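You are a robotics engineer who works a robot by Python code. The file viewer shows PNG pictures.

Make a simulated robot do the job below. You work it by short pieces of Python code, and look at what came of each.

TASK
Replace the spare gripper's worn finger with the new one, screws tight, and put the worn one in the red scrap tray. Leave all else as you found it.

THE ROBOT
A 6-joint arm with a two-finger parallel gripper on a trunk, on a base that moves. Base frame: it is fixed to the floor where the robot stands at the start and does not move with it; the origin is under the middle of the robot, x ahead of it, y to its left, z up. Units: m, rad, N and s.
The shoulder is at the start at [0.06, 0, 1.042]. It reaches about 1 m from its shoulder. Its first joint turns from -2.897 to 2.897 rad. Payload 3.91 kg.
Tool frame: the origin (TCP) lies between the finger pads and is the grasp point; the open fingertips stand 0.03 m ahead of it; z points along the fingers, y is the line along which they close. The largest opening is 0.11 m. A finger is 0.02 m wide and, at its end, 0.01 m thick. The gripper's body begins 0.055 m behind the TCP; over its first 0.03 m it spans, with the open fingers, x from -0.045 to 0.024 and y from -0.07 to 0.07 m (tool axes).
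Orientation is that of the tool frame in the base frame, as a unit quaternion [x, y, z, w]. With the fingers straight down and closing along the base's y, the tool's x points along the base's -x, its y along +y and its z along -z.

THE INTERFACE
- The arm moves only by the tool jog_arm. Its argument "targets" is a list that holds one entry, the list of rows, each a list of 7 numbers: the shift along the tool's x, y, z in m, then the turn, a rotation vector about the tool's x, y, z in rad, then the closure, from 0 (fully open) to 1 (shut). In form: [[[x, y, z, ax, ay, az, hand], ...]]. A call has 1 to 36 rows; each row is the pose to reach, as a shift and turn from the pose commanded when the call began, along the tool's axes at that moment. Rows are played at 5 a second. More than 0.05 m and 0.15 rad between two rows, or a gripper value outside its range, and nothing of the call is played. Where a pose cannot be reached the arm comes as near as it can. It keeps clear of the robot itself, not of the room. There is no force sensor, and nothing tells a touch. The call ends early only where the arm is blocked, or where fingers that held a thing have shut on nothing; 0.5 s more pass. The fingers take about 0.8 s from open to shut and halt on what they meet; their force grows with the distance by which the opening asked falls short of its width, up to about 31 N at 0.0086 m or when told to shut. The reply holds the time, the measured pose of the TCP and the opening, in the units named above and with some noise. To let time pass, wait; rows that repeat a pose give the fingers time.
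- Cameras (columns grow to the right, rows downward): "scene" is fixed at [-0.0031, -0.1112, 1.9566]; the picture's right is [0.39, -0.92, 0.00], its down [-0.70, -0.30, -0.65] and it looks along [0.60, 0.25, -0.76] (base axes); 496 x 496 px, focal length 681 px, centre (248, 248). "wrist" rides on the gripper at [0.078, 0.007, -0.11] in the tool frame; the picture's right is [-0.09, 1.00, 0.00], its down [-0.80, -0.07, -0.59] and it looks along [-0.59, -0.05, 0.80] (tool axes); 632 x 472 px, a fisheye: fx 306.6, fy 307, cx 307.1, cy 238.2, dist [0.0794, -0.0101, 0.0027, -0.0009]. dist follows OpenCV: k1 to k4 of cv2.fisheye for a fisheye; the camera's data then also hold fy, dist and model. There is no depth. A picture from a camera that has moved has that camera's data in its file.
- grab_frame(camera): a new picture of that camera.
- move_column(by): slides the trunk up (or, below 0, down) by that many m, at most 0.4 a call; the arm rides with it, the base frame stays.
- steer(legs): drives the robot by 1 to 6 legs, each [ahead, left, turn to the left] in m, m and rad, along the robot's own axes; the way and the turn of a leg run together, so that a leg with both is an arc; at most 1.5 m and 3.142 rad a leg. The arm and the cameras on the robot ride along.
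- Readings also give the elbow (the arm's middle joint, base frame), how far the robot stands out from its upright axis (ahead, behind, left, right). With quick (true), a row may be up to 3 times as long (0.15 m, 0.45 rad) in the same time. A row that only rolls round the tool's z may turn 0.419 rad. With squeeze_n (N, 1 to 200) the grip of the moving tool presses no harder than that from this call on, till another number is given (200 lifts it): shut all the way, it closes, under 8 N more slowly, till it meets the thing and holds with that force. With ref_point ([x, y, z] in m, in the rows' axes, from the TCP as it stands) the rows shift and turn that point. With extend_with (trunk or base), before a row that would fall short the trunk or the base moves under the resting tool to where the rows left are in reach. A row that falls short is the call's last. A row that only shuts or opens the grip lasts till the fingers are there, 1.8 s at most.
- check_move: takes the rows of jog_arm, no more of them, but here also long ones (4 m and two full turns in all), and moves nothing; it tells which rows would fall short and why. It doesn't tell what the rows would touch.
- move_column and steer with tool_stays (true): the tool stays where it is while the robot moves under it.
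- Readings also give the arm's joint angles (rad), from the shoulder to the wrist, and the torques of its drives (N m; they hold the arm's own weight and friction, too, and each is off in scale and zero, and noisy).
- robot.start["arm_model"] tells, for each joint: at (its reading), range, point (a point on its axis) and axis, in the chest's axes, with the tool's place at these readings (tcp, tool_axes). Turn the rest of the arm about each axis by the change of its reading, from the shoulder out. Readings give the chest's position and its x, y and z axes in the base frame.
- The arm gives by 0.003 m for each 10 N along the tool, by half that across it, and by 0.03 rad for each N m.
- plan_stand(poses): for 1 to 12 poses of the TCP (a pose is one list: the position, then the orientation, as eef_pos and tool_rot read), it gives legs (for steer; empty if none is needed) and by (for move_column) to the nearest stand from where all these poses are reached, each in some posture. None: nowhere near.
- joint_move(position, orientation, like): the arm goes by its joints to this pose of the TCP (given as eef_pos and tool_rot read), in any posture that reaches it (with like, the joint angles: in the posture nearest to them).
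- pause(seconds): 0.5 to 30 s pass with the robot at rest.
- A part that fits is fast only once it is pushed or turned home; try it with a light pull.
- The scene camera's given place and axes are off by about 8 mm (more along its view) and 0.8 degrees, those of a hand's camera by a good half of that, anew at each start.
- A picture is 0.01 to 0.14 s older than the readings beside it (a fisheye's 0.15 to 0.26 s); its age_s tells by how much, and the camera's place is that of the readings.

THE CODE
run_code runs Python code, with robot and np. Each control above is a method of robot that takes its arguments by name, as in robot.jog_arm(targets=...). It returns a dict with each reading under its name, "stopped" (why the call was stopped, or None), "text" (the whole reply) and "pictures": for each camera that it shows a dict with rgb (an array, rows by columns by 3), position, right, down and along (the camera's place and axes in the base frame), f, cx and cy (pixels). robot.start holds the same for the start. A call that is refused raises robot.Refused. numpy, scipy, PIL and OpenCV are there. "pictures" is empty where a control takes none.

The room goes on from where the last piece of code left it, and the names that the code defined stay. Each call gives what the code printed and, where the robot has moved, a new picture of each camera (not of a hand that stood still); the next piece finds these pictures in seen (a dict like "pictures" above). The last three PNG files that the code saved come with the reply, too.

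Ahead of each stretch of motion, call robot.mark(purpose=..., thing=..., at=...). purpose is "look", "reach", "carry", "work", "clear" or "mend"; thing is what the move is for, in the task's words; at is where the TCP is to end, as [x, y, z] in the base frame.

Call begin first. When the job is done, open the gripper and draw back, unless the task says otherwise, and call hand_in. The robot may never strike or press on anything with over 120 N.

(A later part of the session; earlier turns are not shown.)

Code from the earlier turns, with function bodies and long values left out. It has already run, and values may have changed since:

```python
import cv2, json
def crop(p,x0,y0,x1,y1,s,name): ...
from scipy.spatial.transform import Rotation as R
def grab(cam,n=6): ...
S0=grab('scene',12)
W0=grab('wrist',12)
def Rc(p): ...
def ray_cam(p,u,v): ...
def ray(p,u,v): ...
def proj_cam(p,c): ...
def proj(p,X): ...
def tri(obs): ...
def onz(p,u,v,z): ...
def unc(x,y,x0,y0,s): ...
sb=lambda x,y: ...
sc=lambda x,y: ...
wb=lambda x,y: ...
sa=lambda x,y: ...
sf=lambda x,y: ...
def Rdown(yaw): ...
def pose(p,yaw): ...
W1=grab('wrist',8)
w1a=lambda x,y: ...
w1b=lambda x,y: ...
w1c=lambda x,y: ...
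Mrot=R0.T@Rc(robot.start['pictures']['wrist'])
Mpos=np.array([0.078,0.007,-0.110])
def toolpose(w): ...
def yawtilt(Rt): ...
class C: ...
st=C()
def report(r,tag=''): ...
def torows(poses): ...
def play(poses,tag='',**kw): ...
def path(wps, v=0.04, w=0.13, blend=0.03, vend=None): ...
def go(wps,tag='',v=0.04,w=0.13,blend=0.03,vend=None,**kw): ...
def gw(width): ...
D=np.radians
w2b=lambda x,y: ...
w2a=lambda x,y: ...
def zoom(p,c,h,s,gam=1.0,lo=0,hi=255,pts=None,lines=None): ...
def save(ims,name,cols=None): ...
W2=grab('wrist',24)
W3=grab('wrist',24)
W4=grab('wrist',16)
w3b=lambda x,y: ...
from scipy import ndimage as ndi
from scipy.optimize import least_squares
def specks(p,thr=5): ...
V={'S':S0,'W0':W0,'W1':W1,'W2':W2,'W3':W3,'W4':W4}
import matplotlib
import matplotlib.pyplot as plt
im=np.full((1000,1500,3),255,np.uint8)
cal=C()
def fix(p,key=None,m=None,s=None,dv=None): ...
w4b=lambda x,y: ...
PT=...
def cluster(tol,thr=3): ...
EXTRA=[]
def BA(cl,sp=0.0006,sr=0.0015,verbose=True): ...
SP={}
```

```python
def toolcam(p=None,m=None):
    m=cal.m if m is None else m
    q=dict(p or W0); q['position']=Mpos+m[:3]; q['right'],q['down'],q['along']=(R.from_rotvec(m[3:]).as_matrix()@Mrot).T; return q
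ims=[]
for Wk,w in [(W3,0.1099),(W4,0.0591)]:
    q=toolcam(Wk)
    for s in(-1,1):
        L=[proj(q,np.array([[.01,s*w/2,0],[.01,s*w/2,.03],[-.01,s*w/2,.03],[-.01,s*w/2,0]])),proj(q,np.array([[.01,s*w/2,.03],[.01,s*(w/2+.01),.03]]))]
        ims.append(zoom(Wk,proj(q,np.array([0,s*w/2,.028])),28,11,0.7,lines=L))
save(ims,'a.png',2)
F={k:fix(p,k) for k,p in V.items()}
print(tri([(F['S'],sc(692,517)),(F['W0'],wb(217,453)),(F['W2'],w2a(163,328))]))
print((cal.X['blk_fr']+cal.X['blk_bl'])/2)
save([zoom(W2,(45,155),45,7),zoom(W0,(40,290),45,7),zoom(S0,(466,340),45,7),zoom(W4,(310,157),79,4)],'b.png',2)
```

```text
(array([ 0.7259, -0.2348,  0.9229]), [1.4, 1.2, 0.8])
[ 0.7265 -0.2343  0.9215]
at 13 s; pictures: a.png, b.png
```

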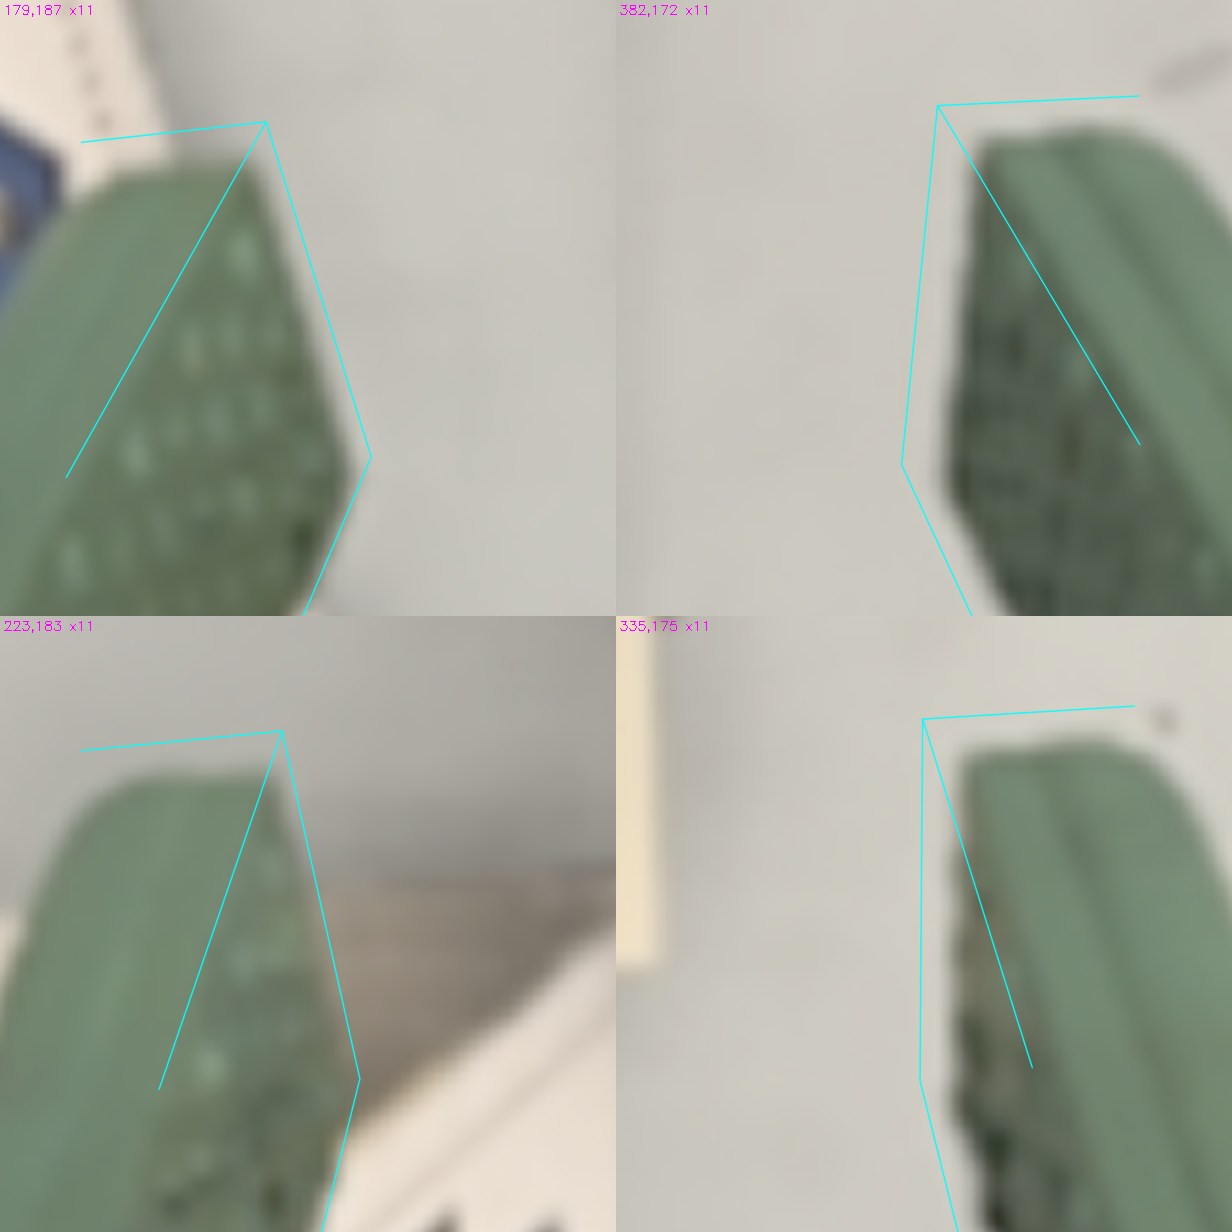

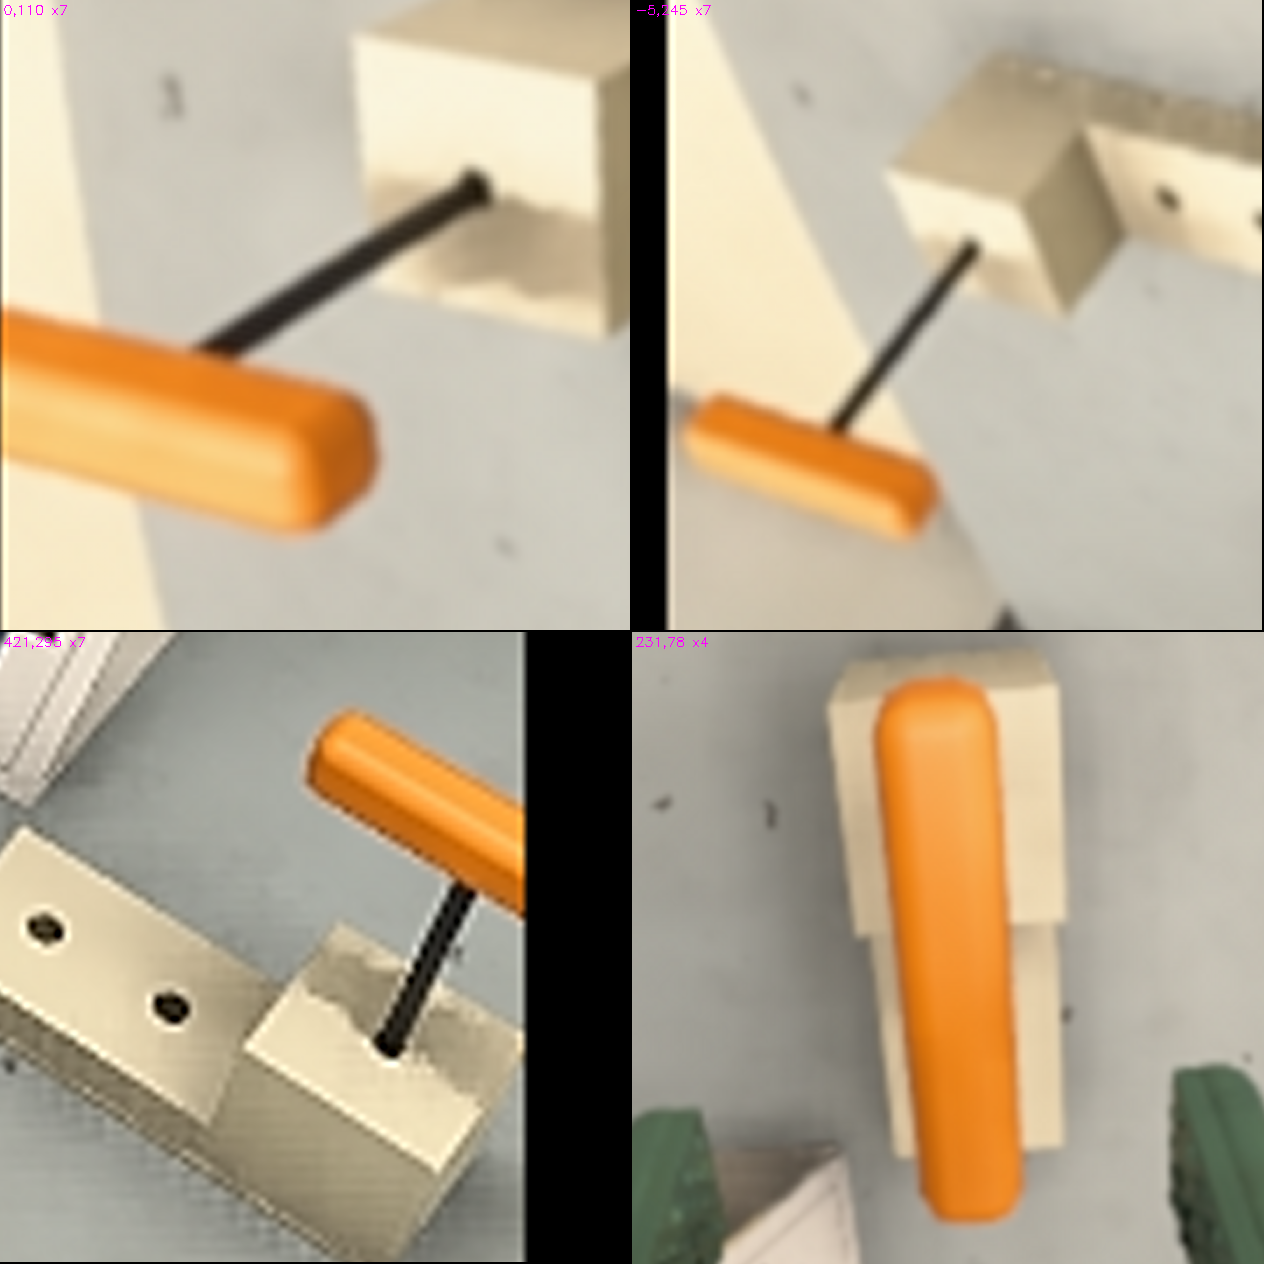

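```python
FT=[((+1,-1,0.11),unc(253,163,179,187,11)),((-1,-1,0.11),unc(353,478,179,187,11)),((+1,1,0.11),unc(362,136,382,172,11)),((-1,1,0.11),unc(326,485,382,172,11)),
((+1,-1,0.0596),unc(278,159,223,183,11)),((-1,-1,0.0596),unc(353,489,223,183,11)),((+1,1,0.0596),unc(344,136,335,175,11)),((-1,1,0.0596),unc(332,489,335,175,11))]
FX=np.array([[a*0.01,s*w/2,0.03] for (a,s,w),_ in FT]); FU=np.array([u for _,u in FT])
EXTRA[:]=[lambda m:((proj(toolcam(W0,m),FX)-FU)/0.7).ravel()]
BA(cluster(0.003)); print(EXTRA[0](cal.m)*.7)
F={k:fix(p,k) for k,p in V.items()}
def contour(mask_f,thr,up=4):
    z=cv2.resize(mask_f.astype(np.float32),None,fx=up,fy=up,interpolation=cv2.INTER_CUBIC)
    cs,_=cv2.findContours((z>thr).astype(np.uint8),cv2.RETR_EXTERNAL,cv2.CHAIN_APPROX_NONE)
    return [(c[:,0]+.5)/up-.5 for c in cs]
def handle_rays(q,guess):
    im=q['rgb'].astype(float); cs=contour(im[...,0]-im[...,2],105); g=proj(q,np.array(guess))
    c=max(cs,key=lambda c:cv2.pointPolygonTest(c.astype(np.float32),(float(g[0]),float(g[1])),True))
    H,Wd=im.shape[:2]; c=c[(c[:,0]>2)&(c[:,0]<Wd-3)]; c=c[::max(1,len(c)//70)]
    return np.array([ray(q,*u)[1] for u in c])
def boxmiss(o,ds,c,Rm,h,rad):
    t0=ds@(c-o); t=t0[:,None]+np.linspace(-.06,.06,161)[None]
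    P=(o+ds[:,None]*t[...,None]-c)@Rm; qq=np.abs(P)-(h-rad)
    return (np.linalg.norm(np.maximum(qq,0),axis=2)+np.minimum(qq.max(2),0)-rad).min(1)
HR={k:handle_rays(F[k],[0.732,-0.215,1.01]) for k in['S','W0','W2','W4']}
def f(x): return np.concatenate([boxmiss(F[k]['position'],d,x[:3],R.from_euler('ZYX',x[3:6]).as_matrix(),x[6:9],x[9])/{'S':.8,'W0':1,'W2':.6,'W4':.3}[k]*1e3 for k,d in HR.items()]+[x[4:6]/0.005])
o=least_squares(f,[0.726,-0.234,1.01,D(73),0,0,.045,.009,.01,.005],x_scale=1e-3,loss='soft_l1'); HX=o.x; print(HX,np.degrees(HX[3:6]),o.cost)
```

```text
cost 90.17161607321106 n 45 m [ 3.6  1.2  4.   5.7 -5.1  4.6] sd [0.3 0.2 0.4 0.9 1.1 1.3] 
 s [-9.9 -2.4 -3.3  1.4  3.1 -4.5] zt 0.8593633228063219 0.0006095433447205487
S 50 med err 0.16 [0. 0. 0. 0. 0. 0.]
W0 27 med err 0.17 [-0.3 -0.3  0.  -0.1  0.7 -0.9]
W1 17 med err 0.17 [ 0.1 -0.2  0.2 -1.4 -0.3 -0.9]
W2 34 med err 0.13 [ 0.3  1.1  0.9  2.  -0.1  1. ]
W3 16 med err 0.09 [ 0.3 -0.8 -0.7 -0.9 -0.6  0.1]
W4 31 med err 0.11 [-0.4  0.3 -0.5  0.4 -0.5  0.7]
hole1 [ 0.7539 -0.1483  0.8811] [0.6 0.6 0.9] {'S': 0.1, 'W0': 0.1, 'W2': 0.1, 'W1': 0.2}
hole2 [ 0.7428 -0.1843  0.8812] [0.7 0.7 1. ] {'S': 0.0, 'W0': 0.1, 'W2': 0.0}
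blk_fr [ 0.6954 -0.2529  0.918 ] [0.6 0.6 0.8] {'S': 0.2, 'W0': 1.0, 'W2': 0.9, 'W4': 0.6}
blk_fl [ 0.7119 -0.2005  0.9177] [0.5 0.5 0.8] {'S': 0.6, 'W0': 1.3, 'W2': 0.5, 'W4': 0.1}
blk_bl [ 0.7588 -0.2156  0.9181] [0.6 0.6 0.8] {'S': 0.3, 'W0': 0.6, 'W2': 0.5, 'W4': 0.5}
low_fl [ 0.7372 -0.1197  0.8797] [0.6 0.5 0.8] {'S': 0.2, 'W0': 0.4, 'W2': 1.6, 'W4': 0.0}
low_bl [ 0.7846 -0.1352  0.8809] [0.6 0.5 0.8] {'S': 0.2, 'W0': 0.9, 'W2': 1.3, 'W4': 0.2, 'W3': 0.0}
s_out [0.7038 0.0219 1.0003] [0.4 0.4 0.8] {'S': 0.3, 'W2': 0.1, 'W3': 0.1}
s_in [0.7115 0.0455 1.    ] [0.4 0.4 0.8] {'S': 0.1, 'W2': 0.1, 'W3': 0.0}
p_fo [0.6861 0.0157 0.9921] [0.4 0.4 0.8] {'S': 0.5, 'W2': 0.1, 'W3': 0.0}
p_bo [0.7139 0.006  0.9941] [0.4 0.4 0.8] {'S': 0.2, 'W2': 0.3, 'W3': 0.3}
nf_h1 [0.9619 0.3754 0.8729] [1.2 0.7 1.5] {'S': 0.3, 'W1': 0.2}
nf_h2 [0.985  0.368  0.8737] [1.2 0.7 1.5] {'S': 0.1, 'W1': 0.1}
sL_out [0.7661 0.2197 0.9995] [0.5 0.6 0.8] {'S': 0.1, 'W1': 0.1}
blueR [0.6395 0.0472 0.8679] [0.5 0.4 0.8] {'S': 0.2, 'W0': 0.5, 'W1': 0.4, 'W2': 0.3, 'W3': 0.5}
blueL [0.6984 0.2366 0.8672] [0.5 0.4 0.7] {'S': 0.6, 'W0': 0.1, 'W1': 0.2, 'W2': 0.2, 'W3': 0.3}
[-0.0061 -1.1324  0.7668  1.1398 -0.1956 -0.3461 -0.539   1.0602 -0.2346 -1.3808  0.2166  0.7232 -0.4543 -0.5616  0.1535  0.7368]
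[ 0.7269 -0.235   1.0098  1.266  -0.0105 -0.0001  0.0444  0.0088  0.0104  0.0066] [72.5361 -0.6018 -0.0029] 28.508745093630193
at 13 s; pictures: none, as the robot has not moved
```

```python
print('wtop',tri([(F['S'],sb(716,418)),(F['W2'],w2b(738,360))]),'Ltop',tri([(F['S'],sb(362,195)),(F['W1'],w1a(222,732))]),'nf',tri([(F['S'],sa(918,155)),(F['W1'],w1b(421,818))]))
def darkline(q,A,B,n=14,hw=6):
    g=q['rgb'].astype(float)[...,1]; U=proj(q,np.linspace(A,B,n)); t=U[-1]-U[0]; t/=np.linalg.norm(t); nn=np.array([-t[1],t[0]]); s=np.linspace(-hw,hw,121); out=[];ws=[]
    for u in U:
        P=u+s[:,None]*nn; v=np.mean([ndi.map_coordinates(g,[P[:,1]+d*t[1],P[:,0]+d*t[0]],order=1) for d in(-.7,0,.7)],0)
        i=30+np.argmin(v[30:91]); l=(v[i]+v[:15].mean())/2; r_=(v[i]+v[-15:].mean())/2
        a=i
        while a>0 and v[a]<l:a-=1
        b=i
        while b<120 and v[b]<r_:b+=1
        out.append(u+(s[a]+s[b])/2*nn); ws.append(s[b]-s[a])
    return np.array(out),np.array(ws)
obs=[]
for k in['S','W0','W2']:
    U,ws=darkline(F[k],np.array([.7271,-.2343,.926]),np.array([.727,-.2348,.982]))
    obs+=[ray(F[k],*u) for u in U]; print(k,ws.mean())
def f(x):
    A=np.r_[x[:2],.918]; d=np.r_[x[2:],1]; return np.array([(A-o)@np.cross(d,e)/np.linalg.norm(np.cross(d,e)) for o,e in obs])*1e3
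o=least_squares(f,[.727,-.234,0,0],x_scale=1e-3); print(o.x,np.round(o.fun,1))
```

```text
wtop (array([0.704 , 0.0735, 1.0604]), [0.1, 0.1]) Ltop (array([0.7349, 0.1785, 1.0645]), [0.0, 0.0]) nf (array([1.009 , 0.3606, 0.9539]), [0.1, 0.1])
S 3.628571428571429
W0 2.807142857142857
W2 4.578571428571428
[ 0.7271 -0.2348  0.0033  0.0002] [-0.1 -0.1 -0.   0.  -0.  -0.1 -0.1 -0.1 -0.2  0.  -0.1 -0.  -0.   0.   0.3  0.3  0.4  0.2  0.   0.1  0.2  0.2  0.1  0.1  0.4  0.2  0.1  0.1 -0.3
 -0.2 -0.2 -0.2 -0.1 -0.1 -0.2 -0.2 -0.2 -0.1 -0.2 -0.1 -0.2  0. ]
at 13 s; pictures: none, as the robot has not moved
```

```python
def loc(W,extra=[],sp=0.0006,sr=0.0012,verbose=True):
    q=fix(W); s=specks(W,3); U=proj(q,cal.specks); Xs=[];us=[]
    for u,v,a in s:
        d=np.linalg.norm(U-[u,v],axis=1)
        if d.min()<3: Xs.append(cal.specks[d.argmin()]); us.append((u,v))
    for X,u in extra: Xs.append(X); us.append(u)
    dv=np.zeros(6); e=np.zeros(1)
    if Xs:
        Xs=np.array(Xs);us=np.array(us)
        o=least_squares(lambda x:np.r_[((proj(fix(W,dv=x),Xs)-us)/0.3).ravel(),x/np.r_[[sp]*3,[sr]*3]],dv,x_scale=1e-3,loss='soft_l1',f_scale=2); dv=o.x; e=np.abs(o.fun[:-6])*.3
    q=fix(W,dv=dv); q['dv']=dv
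    if verbose: print('   loc n',len(us),'err %.2f'%np.median(e),'dv',np.round(dv*1e3,1),'tcp',q['tp'],'-cmd',np.round((q['tp']-st.p)*1e3,1),'zaxis',np.round(q['tR'][:2,2]*1e3,1),'yaw %.1f'%np.degrees(np.arctan2(-q['tR'][1,0],-q['tR'][0,0])))
    return q
st.p=st.p+np.array([-.0006,-.0009,.0005]); st.R=R.from_rotvec([.001,.001,.0015])*st.R
KEY=np.array([0.7271,-0.2349,0.9948]); YK=D(72.7)
robot.mark(purpose='reach',thing='hex key',at=KEY.tolist())
r=go([(KEY,Rdown(YK),gw(0.034))],'atkey',v=0.03)
W5=grab('wrist',8); Q5=loc(W5)
def boxlines(q,c,Rm,h):
    L=[]
    for ax in range(3):
        o=[i for i in range(3) if i!=ax]
        for a in(-1,1):
            for b in(-1,1):
                P=np.zeros((7,3)); P[:,ax]=np.linspace(-h[ax],h[ax],7); P[:,o[0]]=a*h[o[0]]; P[:,o[1]]=b*h[o[1]]; L.append(proj(q,c+P@Rm.T))
    return L
print('handle in tool',Q5['tR'].T@(HX[:3]-Q5['tp']),'hole in tool',Q5['tR'].T@(np.array([.7271,-.2348,.918])-Q5['tp']))
save(zoom(Q5,(310,200),120,5,pts=[proj(Q5,np.array([.7271,-.2348,.918]))],lines=boxlines(Q5,HX[:3],R.from_euler('z',HX[3]).as_matrix(),HX[6:9])),'a.png')
```

```text
atkey t 14.8 stop None | cmd [ 0.7271 -0.2349  0.9948] meas [ 0.7268 -0.2349  0.9953] d(mm) [-0.3 -0.   0.5] eef-meas [ 0.3  0.5 -2. ] yaw 72.8 drot(mrad) [2.2 3.6 0.9] w 0.0329
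   q [0.433, 0.855, 0.0, 1.037, -0.002, 1.251, -1.984] tau [-0.27, -26.76, -1.0, -7.17, -1.25, 0.03, 0.07] chestz 1.0425
   loc n 21 err 0.07 dv [-0.1  0.8 -0.1  0.6  0.3  0.4] tcp [ 0.7268 -0.2341  0.9951] -cmd [-0.3  0.8  0.3] zaxis [-3.9  2.8] yaw 72.8
handle in tool [ 0.0007 -0.0003 -0.0147] hole in tool [ 0.0006 -0.0009  0.0771]
at 15 s; pictures: scene, wrist, a.png
```

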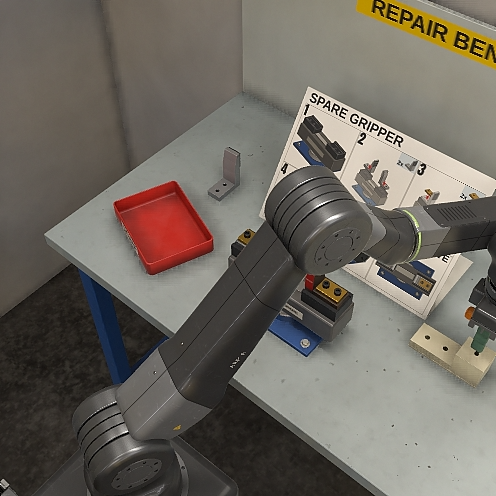

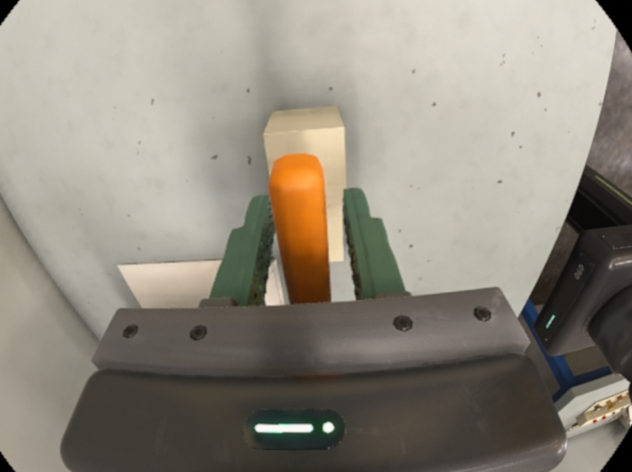

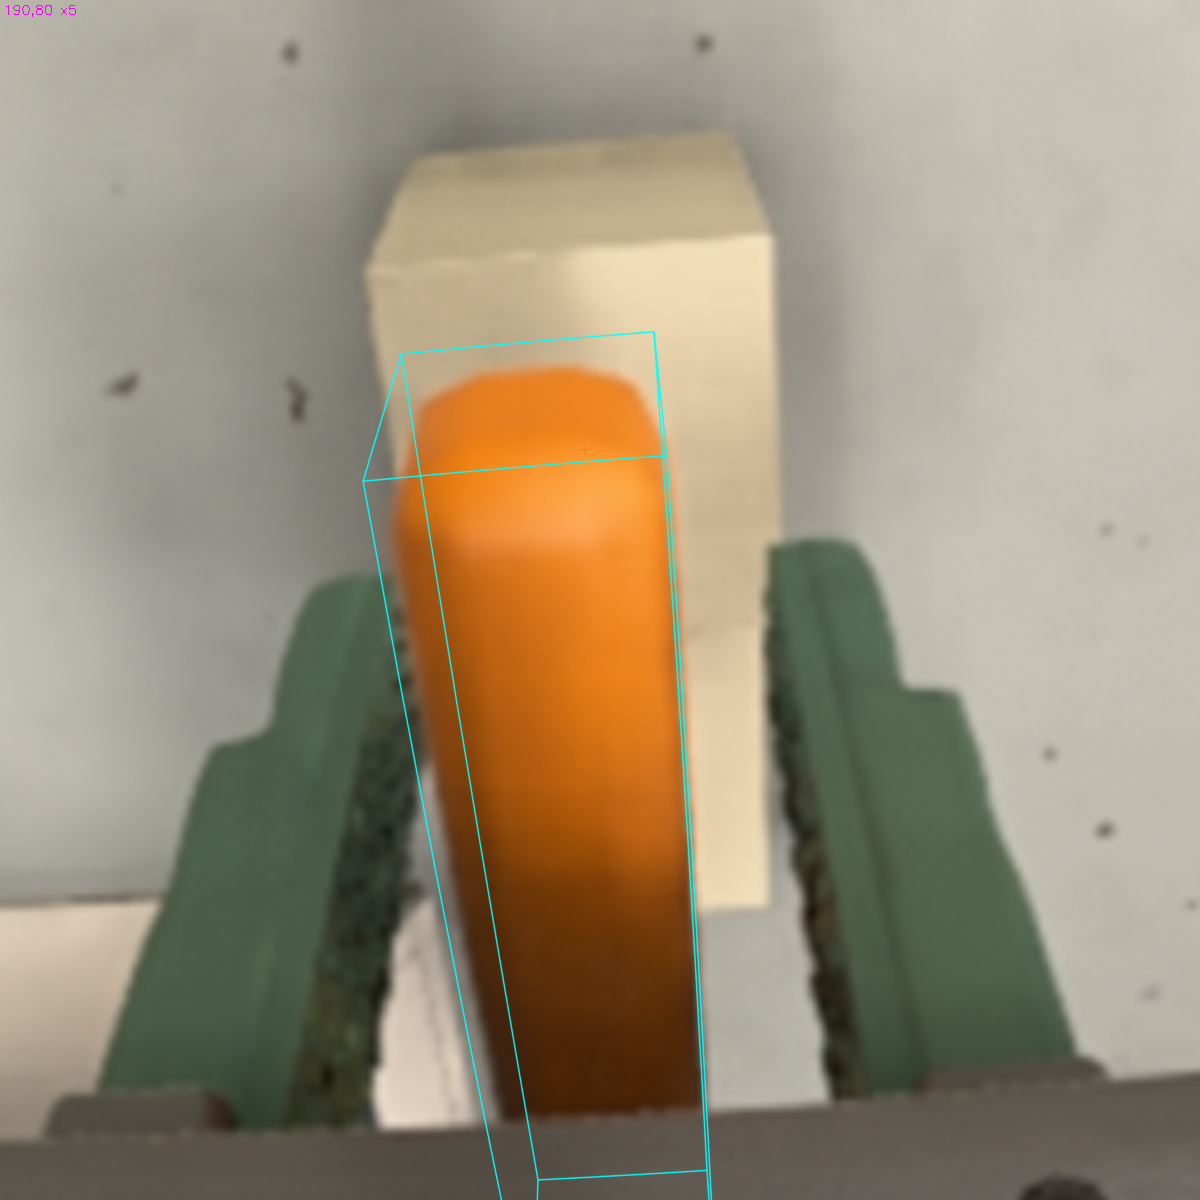

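```python
r=play([(st.p,st.R,1.0)],'grip',squeeze_n=200)
W5g=grab('wrist',6); Q5g=loc(W5g)
robot.mark(purpose='carry',thing='hex key',at=(KEY+[0,0,0.09]).tolist())
r=go([(KEY+[0,0,0.09],Rdown(YK),1.0)],'lift',v=0.025)
W6=grab('wrist',16); Q6=loc(W6); S6=fix(grab('scene',12))
ax=lambda q,zs:np.array([q['tp']+q['tR'][:,2]*z for z in zs])
save([zoom(Q6,(305,155),25,12,pts=proj(Q6,ax(Q6,[.1,.11,.12,.13]))),zoom(S6,(471,345),25,12,pts=proj(S6,ax(Q6,[.1,.11,.12,.13])))],'a.png')
```

```text
grip t 15.4 stop None | cmd [ 0.7271 -0.2349  0.9948] meas [ 0.7263 -0.2368  0.9937] d(mm) [-0.8 -1.9 -1.1] eef-meas [1.4 2.3 0.8] yaw 72.7 drot(mrad) [-6.2  3.2 -0.2] w 0.0171
   q [0.431, 0.852, 0.0, 1.044, -0.005, 1.243, -1.983] tau [-0.55, -27.41, -1.2, -7.16, -1.3, -0.11, 0.13] chestz 1.0425
   loc n 0 err 0.00 dv [0. 0. 0. 0. 0. 0.] tcp [ 0.7263 -0.2368  0.9937] -cmd [-0.8 -1.9 -1.1] zaxis [-3.2 -6.2] yaw 72.7
lift t 17.1 stop None | cmd [ 0.7271 -0.2349  1.0848] meas [ 0.727  -0.2353  1.0842] d(mm) [-0.1 -0.4 -0.6] eef-meas [0.4 1.6 0.1] yaw 72.8 drot(mrad) [-6.3  0.5  1.2] w 0.0171
   q [0.431, 0.773, 0.0, 0.922, -0.005, 1.442, -1.984] tau [-0.41, -25.64, -0.9, -8.19, -1.35, 0.01, 0.09] chestz 1.0425
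   loc n 28 err 0.06 dv [-0.3  1.8  0.   1.6  0.4  0. ] tcp [ 0.7267 -0.2335  1.0843] -cmd [-0.4  1.4 -0.5] zaxis [-0.9 -4.7] yaw 72.8
at 17 s; pictures: scene, wrist, a.png
```

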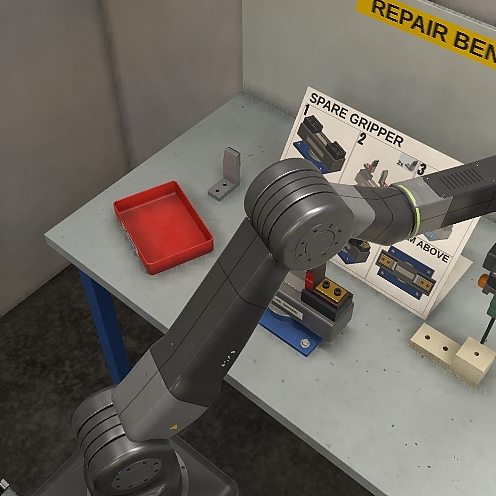

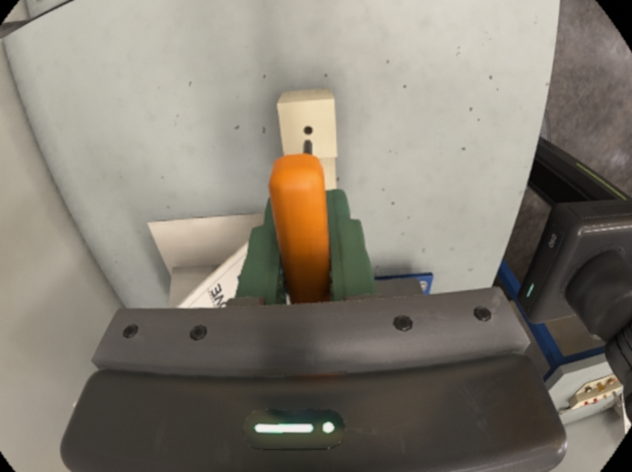

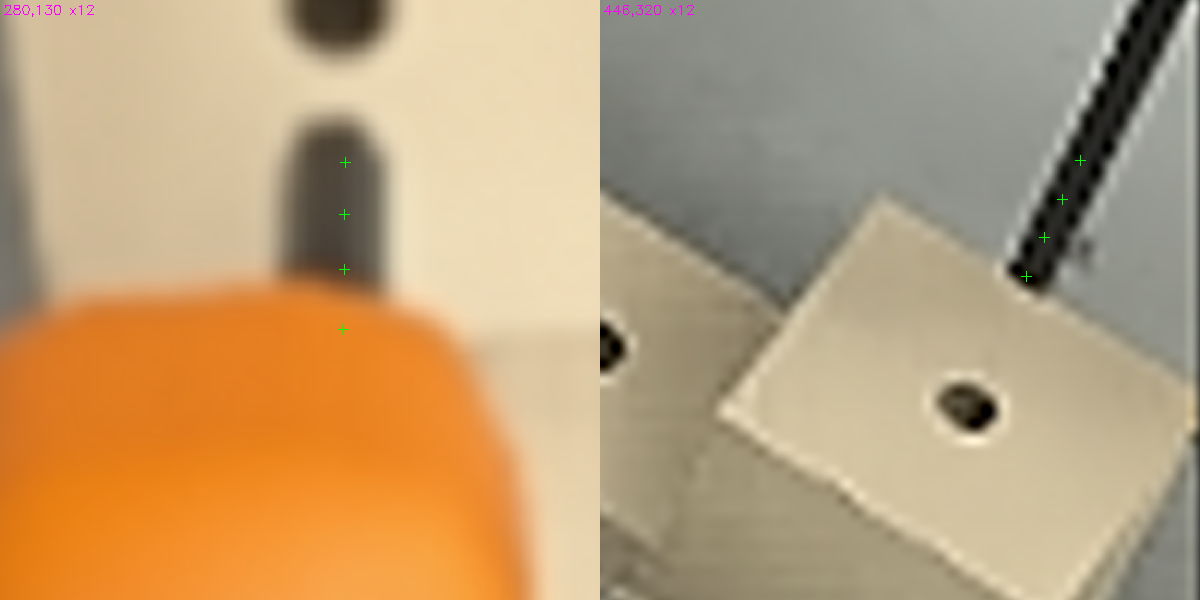

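```python
print(len(specks(W5g,3)),len(specks(W5,3)))
def blob(q,u,r=8,ch=1):
    g=q['rgb'][...,ch].astype(float); u=np.array(u,float)
    for it in range(3):
        yy,xx=np.mgrid[-r:r+.01:.25,-r:r+.01:.25]; v=ndi.map_coordinates(g,[u[1]+yy,u[0]+xx],order=1); rr=np.hypot(xx,yy)
        hi=np.median(v[(rr>r-1)&(rr<r)]); lo=np.percentile(v[rr<r],8); m=(v<(hi+lo)/2)&(rr<r); u=u+[xx[m].mean(),yy[m].mean()]
    return u,2*np.sqrt(m.sum()/16/np.pi)
uh,dh=blob(Q6,(308,130)); us,ds=blob(S6,unc(368,406,446,320,12),5); print(uh,dh,us,ds)
print('keyhole',tri([(Q6,uh),(S6,us)]),onz(Q6,*uh,0.9185))
print('blk_fr',proj(Q6,cal.X['blk_fr']),'blk_fl',proj(Q6,cal.X['blk_fl']))
def keyfit(q,s,z0=0.05,z1=0.122):
    Uw,ww=darkline(q,*ax(q,[.114,.126]),n=5,hw=9); Us,_=darkline(s,*ax(q,[z0,z1]))
    ow=[ray(q,*u) for u in Uw]; os_=[ray(s,*u) for u in Us]
    def f(x):
        A=q['tp']+q['tR']@np.r_[x[:2],.13]; B=q['tp']+q['tR']@np.array([.0005,0,-.015]); d=A-B
        return np.array([w*(A-o)@np.cross(d,e)/np.linalg.norm(np.cross(d,e)) for w,L in((4,ow),(1,os_)) for o,e in L])*1e3
    o=least_squares(f,[0,0],x_scale=1e-3); print('tip xy mm',o.x*1e3,np.round(o.fun,1),Uw[2],ww)
keyfit(Q6,S6)
def ortho(q,c,h=0.009,n=360,yaw=D(72.7),lo=0,hi=255,gam=1):
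    u=np.array([np.cos(yaw),np.sin(yaw),0]); nn=np.array([u[1],-u[0],0]); a=np.linspace(-h,h,n); A,B=np.meshgrid(a,-a)
    U=proj(q,(c+A[...,None]*nn+B[...,None]*u).reshape(-1,3)).reshape(n,n,2).astype(np.float32)
    z=cv2.remap(q['rgb'].astype(np.float32),U[...,0],U[...,1],cv2.INTER_CUBIC)
    z=(np.clip((z-lo)/(hi-lo),0,1)**gam*255).astype(np.uint8).copy(); cv2.drawMarker(z,(n//2,n//2),(0,255,0),0,10,1); return z
def withhex(z,rad=0.0040,h=0.009,a0=0):
    n=z.shape[0]
    for k in range(6): cv2.drawMarker(z,(int(n/2+rad/h*n/2*np.cos(a0+k*np.pi/3)),int(n/2-rad/h*n/2*np.sin(a0+k*np.pi/3))),(0,255,255),0,6,1)
    cv2.circle(z,(n//2,n//2),int(.0065/h*n/2),(0,255,0),1); return z
save([withhex(ortho(F[k],cal.X[s],lo=5,hi=hi)) for k,hi in(('W2',140),('W3',95)) for s in('s_out','s_in')],'a.png')
save([zoom(Q5g,(310,170),150,2,pts=proj(Q5g,cal.specks)),zoom(Q6,(310,130),50,6,pts=proj(Q6,np.array([cal.X[k] for k in('blk_fr','blk_fl','blk_bl')])))],'b.png')
```

```text
37 43
[307.701  129.9168] 8.368283871884005 [476.2554 353.4572] 4.296739856991561
keyhole (array([ 0.727 , -0.2348,  0.9187]), [0.1, 0.1]) [ 0.7271 -0.2346  0.9185]
blk_fr [333.6001  98.1024] blk_fl [336.4757 156.3607]
tip xy mm [ 0.3817 -0.6918] [-0.1 -0.1 -0.1 -0.   0.2 -3.   1.8  1.9  2.  -0.1 -0.3 -0.3 -0.3 -0.3 -0.2 -0.2 -0.1 -0.2 -0.1] [307.3452 147.3316] [8.4  8.4  8.4  8.4  8.25]
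at 17 s; pictures: a.png, b.png
```

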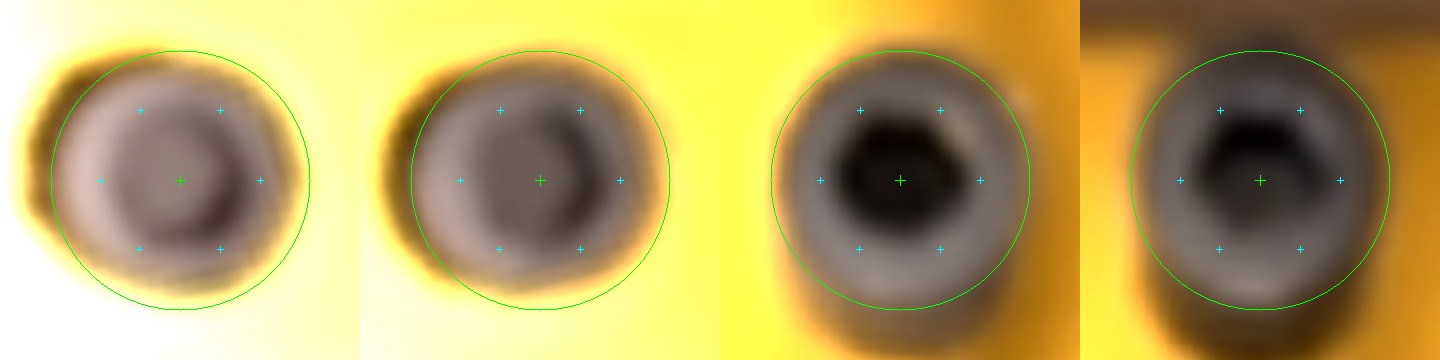

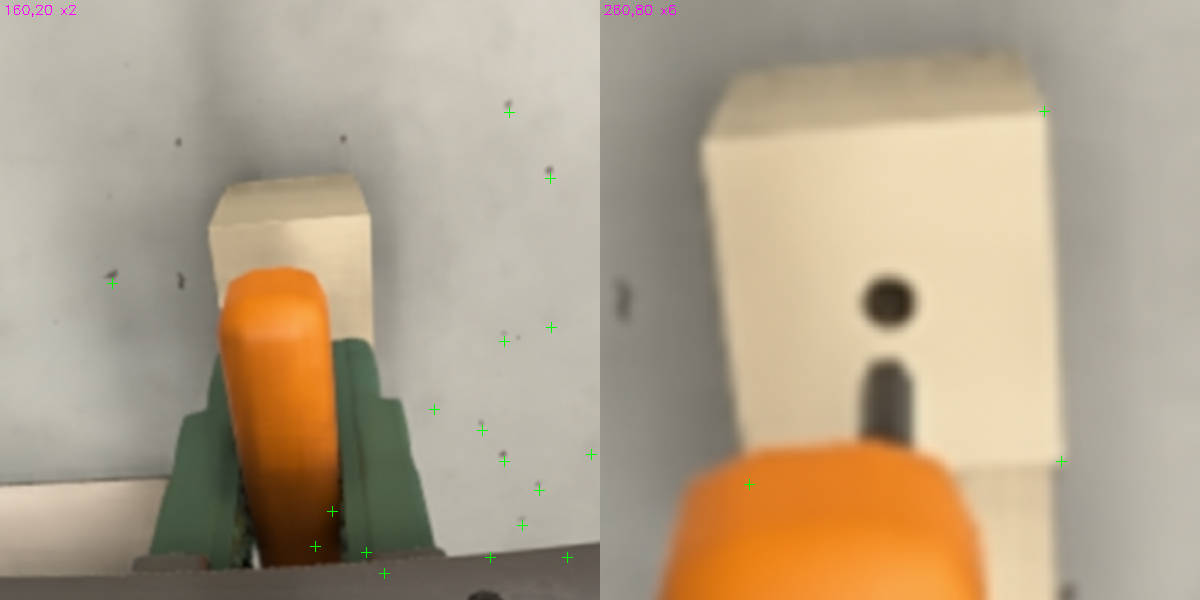

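```python
def torows(poses):
    out=[]; prev=np.zeros(3)
    for p,Q,g in poses:
        rv=(st.R.inv()*Q).as_rotvec(); a=np.linalg.norm(rv)
        if a>1e-6: rv=min([rv/a*(a+2*np.pi*k) for k in(-2,-1,0,1)],key=lambda v:np.linalg.norm(v-prev))
        prev=rv; out.append([round(float(x),6) for x in [*st.R.inv().apply(p-st.p),*rv,g]])
    return out
TIP=np.array([0.0004,-0.0007,0.131])
SO=cal.X['s_out'].copy(); SI=cal.X['s_in'].copy(); SO[2]=SI[2]=1.0001
YG=D(72.5)
def tcp_for(tip,yaw,off=None): return np.array(tip)-Rdown(yaw).apply(TIP if off is None else off)
y1=YG-D(240)
T=tcp_for(SO+[0,0,0.007],y1)
robot.mark(purpose='carry',thing='hex key to the outer screw',at=T.tolist())
pp=path([([0.72,-0.13,1.15],Rdown(YG-D(90)),1),([T[0],T[1]-0.005,1.158],Rdown(YG-D(215)),1),(T,Rdown(y1),1)],w=0.147,blend=0.08)
print(len(pp),robot.check_move(targets=[torows(pp)])['text'])
r=play(pp,'overSO')
def look(X,n=8,h=25,extra=[],gam=0.6,name='a.png',tip=True,pts=[]):
    global Wl,Ql,Sl
    Wl=grab('wrist',n); Ql=loc(Wl,extra); Sl=fix(grab('scene',n)); t=Ql['tp']+Ql['tR']@TIP
    if tip: print('   tip',t,'tip-X',np.round((t-X)*1e3,1))
    P=np.array([X]+([t] if tip else [])+list(pts))
    save([zoom(Ql,proj(Ql,X),h,300/h,gam,pts=proj(Ql,P)),zoom(Sl,proj(Sl,X),h,300/h,gam,pts=proj(Sl,P))],name)
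look(SO); W7=Wl; S7=Sl
```

```text
31 every row is in reach
overSO t 24.3 stop None | cmd [0.7036 0.0211 1.1381] meas [0.7042 0.0216 1.1369] d(mm) [ 0.6  0.5 -1.2] eef-meas [ 0.6 -0.5 -0.5] yaw -167.5 drot(mrad) [ 1.3 -3.1 -0.1] w 0.0171
   q [0.033, 0.346, 0.0, 1.426, 0.003, 1.368, 2.606] tau [-0.21, -15.92, -1.02, -7.67, -1.23, -0.14, 0.04] chestz 1.0417
   loc n 27 err 0.11 dv [ 0.3  0.3  1.2  1.6  2.6 -1. ] tcp [0.7045 0.0219 1.1381] -cmd [0.9 0.8 0. ] zaxis [0.5 2.9] yaw -167.6
   tip [0.7048 0.023  1.0071] tip-X [1.  1.2 7. ]
at 24 s; pictures: scene, wrist, a.png
```

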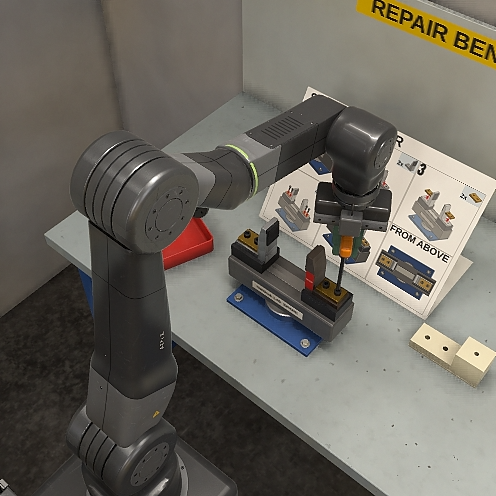

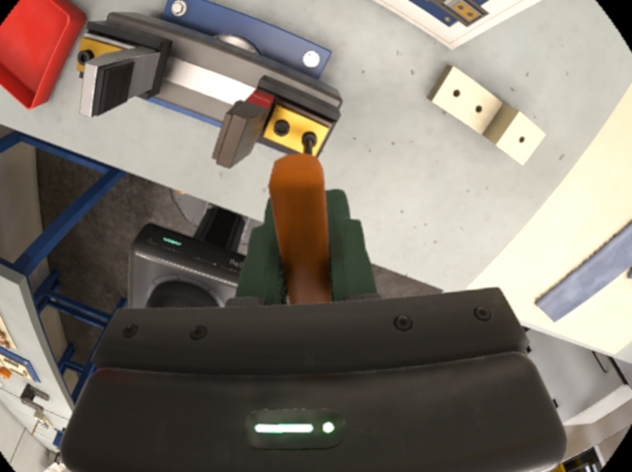

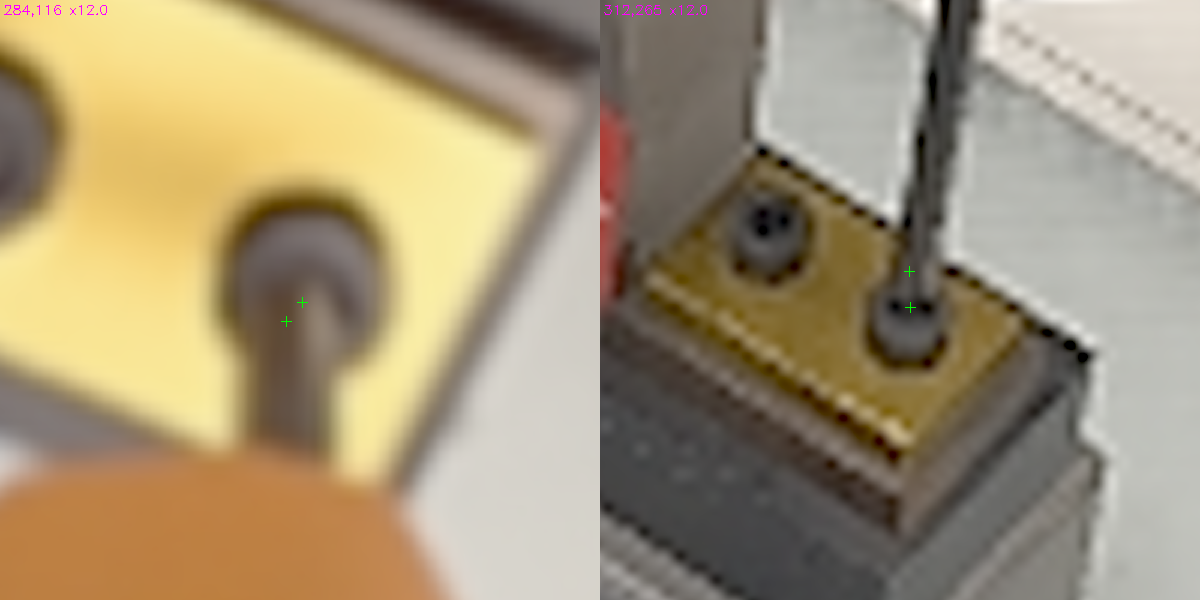

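```python
r=robot.pause(seconds=0.5); report(r,'pause')
look(SO,12); W7b=Wl; S7b=Sl
print(np.abs(W7b['rgb'].astype(float)-W7['rgb']).mean())
keyfit(Ql,Sl,0.07,0.115)
for nm,Wk in(('W7',W7),('W7b',W7b)):
    q=loc(Wk); print([ (blob(q,proj(q,X),7)[0]-proj(q,X)).round(2) for X in (cal.X['hole1'],cal.X['hole2'],np.array([.727,-.2347,.9186]))])
```

```text
pause t 24.8 stop None | cmd [0.7036 0.0211 1.1381] meas [0.7042 0.0217 1.1368] d(mm) [ 0.6  0.6 -1.3] eef-meas [ 0.7 -0.5 -0.4] yaw -167.5 drot(mrad) [ 1.2 -3.1 -0.1] w 0.0171
   q [0.033, 0.346, 0.0, 1.426, 0.003, 1.368, 2.606] tau [-0.48, -16.73, -1.03, -7.92, -1.27, -0.01, 0.08] chestz 1.0417
   loc n 27 err 0.11 dv [ 0.3 -0.4  0.6  1.4  2.9 -0.4] tcp [0.7044 0.0213 1.1374] -cmd [ 0.9  0.2 -0.7] zaxis [0.2 2.6] yaw -167.5
   tip [0.7047 0.0224 1.0064] tip-X [0.9 0.5 6.3]
2.542435457341057
tip xy mm [-0.6478 -0.7775] [-0.6 -0.6 -0.1  0.2  1.1 -0.1  0.   0.1 -0.2  0.1  0.   0.   0.2  0.2  0.1 -0.  -0.   0.2  0. ] [307.3452 147.3316] [ 8.1   8.1   8.4   9.75 11.55]
   loc n 27 err 0.11 dv [ 0.3  0.3  1.2  1.6  2.6 -1. ] tcp [0.7045 0.0219 1.1381] -cmd [0.9 0.8 0. ] zaxis [0.5 2.9] yaw -167.6
[array([ 0.23, -0.28]), array([0.17, 0.03]), array([0.2 , 0.04])]
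   loc n 27 err 0.11 dv [ 0.3 -0.4  0.6  1.4  2.9 -0.4] tcp [0.7044 0.0213 1.1374] -cmd [ 0.9  0.2 -0.7] zaxis [0.2 2.6] yaw -167.5
[array([ 0.24, -0.31]), array([ 0.24, -0.02]), array([0.28, 0.04])]
at 25 s; pictures: scene, wrist, a.png
```

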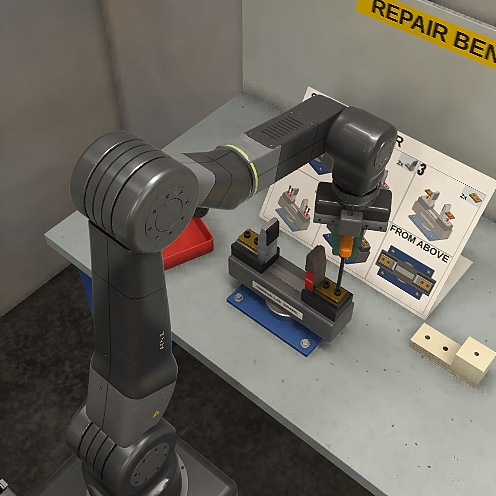

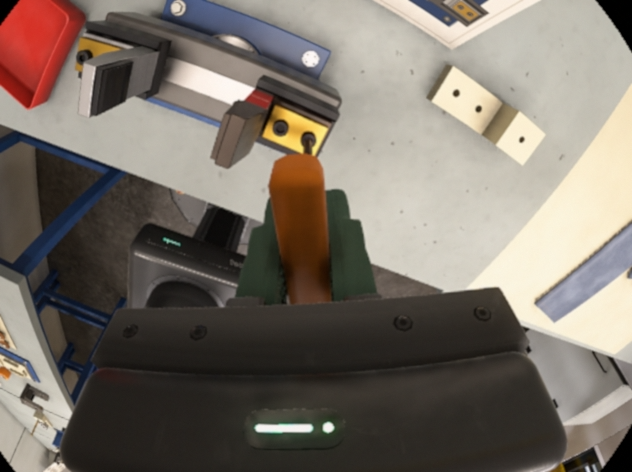

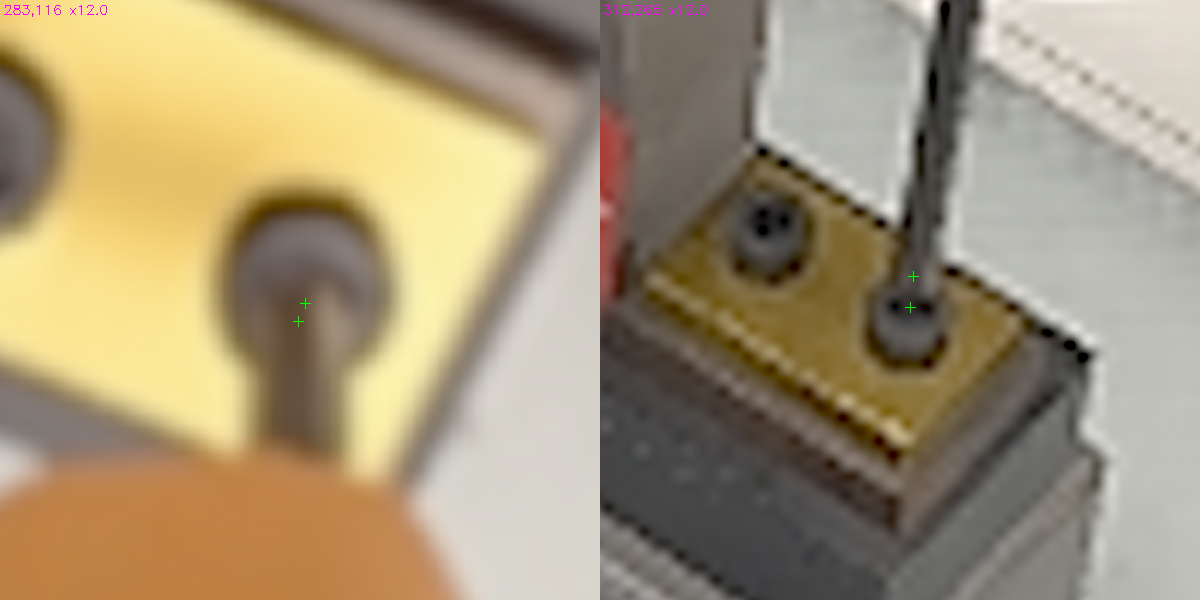

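```python
V.update({'W5':W5,'W6':W6,'W7':W7b})
q=loc(W7b)
for n in('hole1','hole2'): PT[n]['W7']=tuple(blob(q,proj(q,cal.X[n]),7)[0])
PT['keyhole']={'S':tuple(us),'W6':tuple(uh),'W7':tuple(blob(q,proj(q,np.array([.727,-.2347,.9186])),7)[0])}
BA(cluster(0.003))
F={k:fix(p,k) for k,p in V.items()}
save([withhex(ortho(F[k],np.r_[cal.X[s][:2],1.0],lo=5,hi=hi),0.0033) for k,hi in(('W7',140),) for s in('s_out','s_in')]+[zoom(F['W7'],proj(F['W7'],SI),45,8,pts=proj(F['W7'],np.array([cal.X[k] for k in('p_fo','p_bo','s_in','s_out')])))],'a.png')
keyfit(F['W6'],fix(S6['r'][0]['pictures']['scene']|{'rgb':S6['rgb']}),0.075,0.122)
q=F['W7']; print(q['tp']+q['tR']@TIP)
```

```text
loc n 27 err 0.11 dv [ 0.3 -0.4  0.6  1.4  2.9 -0.4] tcp [0.7044 0.0213 1.1374] -cmd [ 0.9  0.2 -0.7] zaxis [0.2 2.6] yaw -167.5
cost 134.52579392798467 n 70 m [ 3.8  1.3  4.   6.3 -6.2  4.8] sd [0.3 0.2 0.4 0.7 0.8 1.1] 
 s [-11.   -0.9  -2.2  -0.1   2.9  -4.9] zt 0.8589735097316588 0.0004815824304509733
S 54 med err 0.17 [0. 0. 0. 0. 0. 0.]
W0 29 med err 0.20 [-0.4 -0.2 -0.3  0.2  1.2 -0.7]
W1 17 med err 0.13 [ 0.1 -0.2  0.  -0.8 -0.2 -0.5]
W2 37 med err 0.16 [0.3 1.2 0.9 1.8 0.  1.2]
W3 18 med err 0.12 [ 0.4 -0.9 -0.9 -1.7 -0.2  0.5]
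W4 45 med err 0.07 [-0.4 -0.4 -0.3 -0.5 -1.   0.2]
W5 37 med err 0.09 [ 0.   0.1 -0.2  0.2  0.2 -0.2]
W6 44 med err 0.06 [-0.2  0.9  0.2  1.4  0.5 -0.4]
W7 39 med err 0.13 [ 0.3 -0.4  0.6  0.8  1.5 -0. ]
hole1 [ 0.7543 -0.1488  0.8806] [0.4 0.5 0.8] {'S': 0.2, 'W0': 0.1, 'W2': 0.1, 'W1': 0.3, 'W7': 0.2}
hole2 [ 0.7431 -0.1848  0.8808] [0.4 0.5 0.8] {'S': 0.1, 'W0': 0.1, 'W2': 0.0, 'W7': 0.1}
blk_fr [ 0.6962 -0.2533  0.9176] [0.5 0.5 0.7] {'S': 0.3, 'W0': 0.7, 'W2': 0.4, 'W4': 1.5}
blk_fl [ 0.712  -0.201   0.9173] [0.4 0.4 0.7] {'S': 0.7, 'W0': 1.3, 'W2': 0.4, 'W4': 0.1}
blk_bl [ 0.7591 -0.2161  0.9178] [0.5 0.4 0.7] {'S': 0.3, 'W0': 0.6, 'W2': 0.5, 'W4': 0.4}
low_fl [ 0.7375 -0.12    0.8794] [0.4 0.4 0.7] {'S': 0.2, 'W0': 0.3, 'W2': 1.6, 'W4': 0.0}
low_bl [ 0.785  -0.1355  0.8804] [0.4 0.4 0.7] {'S': 0.3, 'W0': 1.0, 'W2': 1.2, 'W4': 0.3, 'W3': 0.1}
s_out [0.7039 0.0218 0.9999] [0.3 0.3 0.7] {'S': 0.3, 'W2': 0.1, 'W3': 0.1}
s_in [0.7116 0.0454 0.9997] [0.4 0.3 0.7] {'S': 0.2, 'W2': 0.1, 'W3': 0.0}
p_fo [0.6862 0.0156 0.9917] [0.3 0.3 0.7] {'S': 0.5, 'W2': 0.2, 'W3': 0.0}
p_bo [0.714  0.0059 0.9938] [0.4 0.3 0.8] {'S': 0.3, 'W2': 0.3, 'W3': 0.3}
nf_h1 [0.9622 0.3754 0.8725] [1.1 0.7 1.5] {'S': 0.3, 'W1': 0.2}
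nf_h2 [0.9854 0.368  0.8732] [1.2 0.7 1.4] {'S': 0.1, 'W1': 0.0}
sL_out [0.7662 0.2198 0.9994] [0.5 0.6 0.7] {'S': 0.1, 'W1': 0.1}
blueR [0.6396 0.0471 0.8675] [0.4 0.4 0.7] {'S': 0.2, 'W0': 0.5, 'W1': 0.3, 'W2': 0.3, 'W3': 0.5}
blueL [0.6985 0.2366 0.8669] [0.4 0.4 0.6] {'S': 0.5, 'W0': 0.1, 'W1': 0.2, 'W2': 0.1, 'W3': 0.2}
keyhole [ 0.7273 -0.2354  0.9185] [0.4 0.4 0.6] {'S': 0.0, 'W6': 0.0, 'W7': 0.0}
tip xy mm [ 0.0105 -0.7275] [-0.1 -0.1 -0.1 -0.   0.2  0.1  0.  -0.1 -0.1 -0.  -0.1 -0.  -0.   0.   0.   0.1  0.1 -0.   0.1] [307.3392 147.2515] [8.4  8.4  8.4  8.4  8.25]
[0.705  0.0223 1.0064]
at 25 s; pictures: none, as the robot has not moved
```

```python
TIP=np.array([0.0,-0.0007,0.131]); SO=np.r_[cal.X['s_out'][:2],0.9998]; SI=np.r_[cal.X['s_in'][:2],0.9998]
def lin(dst,fr,Rq=None,g=None,src=None):
    src=st.p if src is None else src
    return [(src+(np.array(dst)-src)*f,Rq or st.R,st.g if g is None else g) for f in fr]
p0=st.p+[-0.0007,-0.0004,0]
robot.mark(purpose='work',thing='hex key into the outer screw',at=(p0+[0,0,-0.011]).tolist())
r=play([(p0+[0,0,-d],st.R,1) for d in(0.003,0.006,0.0085,0.0105,0.011)],'insert')
look(SO)
```

```text
insert t 26.0 stop None | cmd [0.7029 0.0207 1.1271] meas [0.7032 0.0211 1.1272] d(mm) [0.3 0.4 0.1] eef-meas [ 0.9 -0.1 -0.7] yaw -167.5 drot(mrad) [-3.4  3.2  0.2] w 0.0171
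   q [0.03, 0.354, 0.0, 1.445, -0.003, 1.342, 2.609] tau [-0.31, -16.25, -0.99, -7.59, -1.32, 0.16, 0.15] chestz 1.0417
   loc n 36 err 0.09 dv [ 1.   0.1  0.6  3.9 -4.1 -0.1] tcp [0.7042 0.0211 1.1278] -cmd [1.3 0.4 0.7] zaxis [0.9 0.5] yaw -167.5
   tip [0.7041 0.0219 0.9968] tip-X [ 0.2  0.1 -3. ]
at 26 s; pictures: scene, wrist, a.png
```

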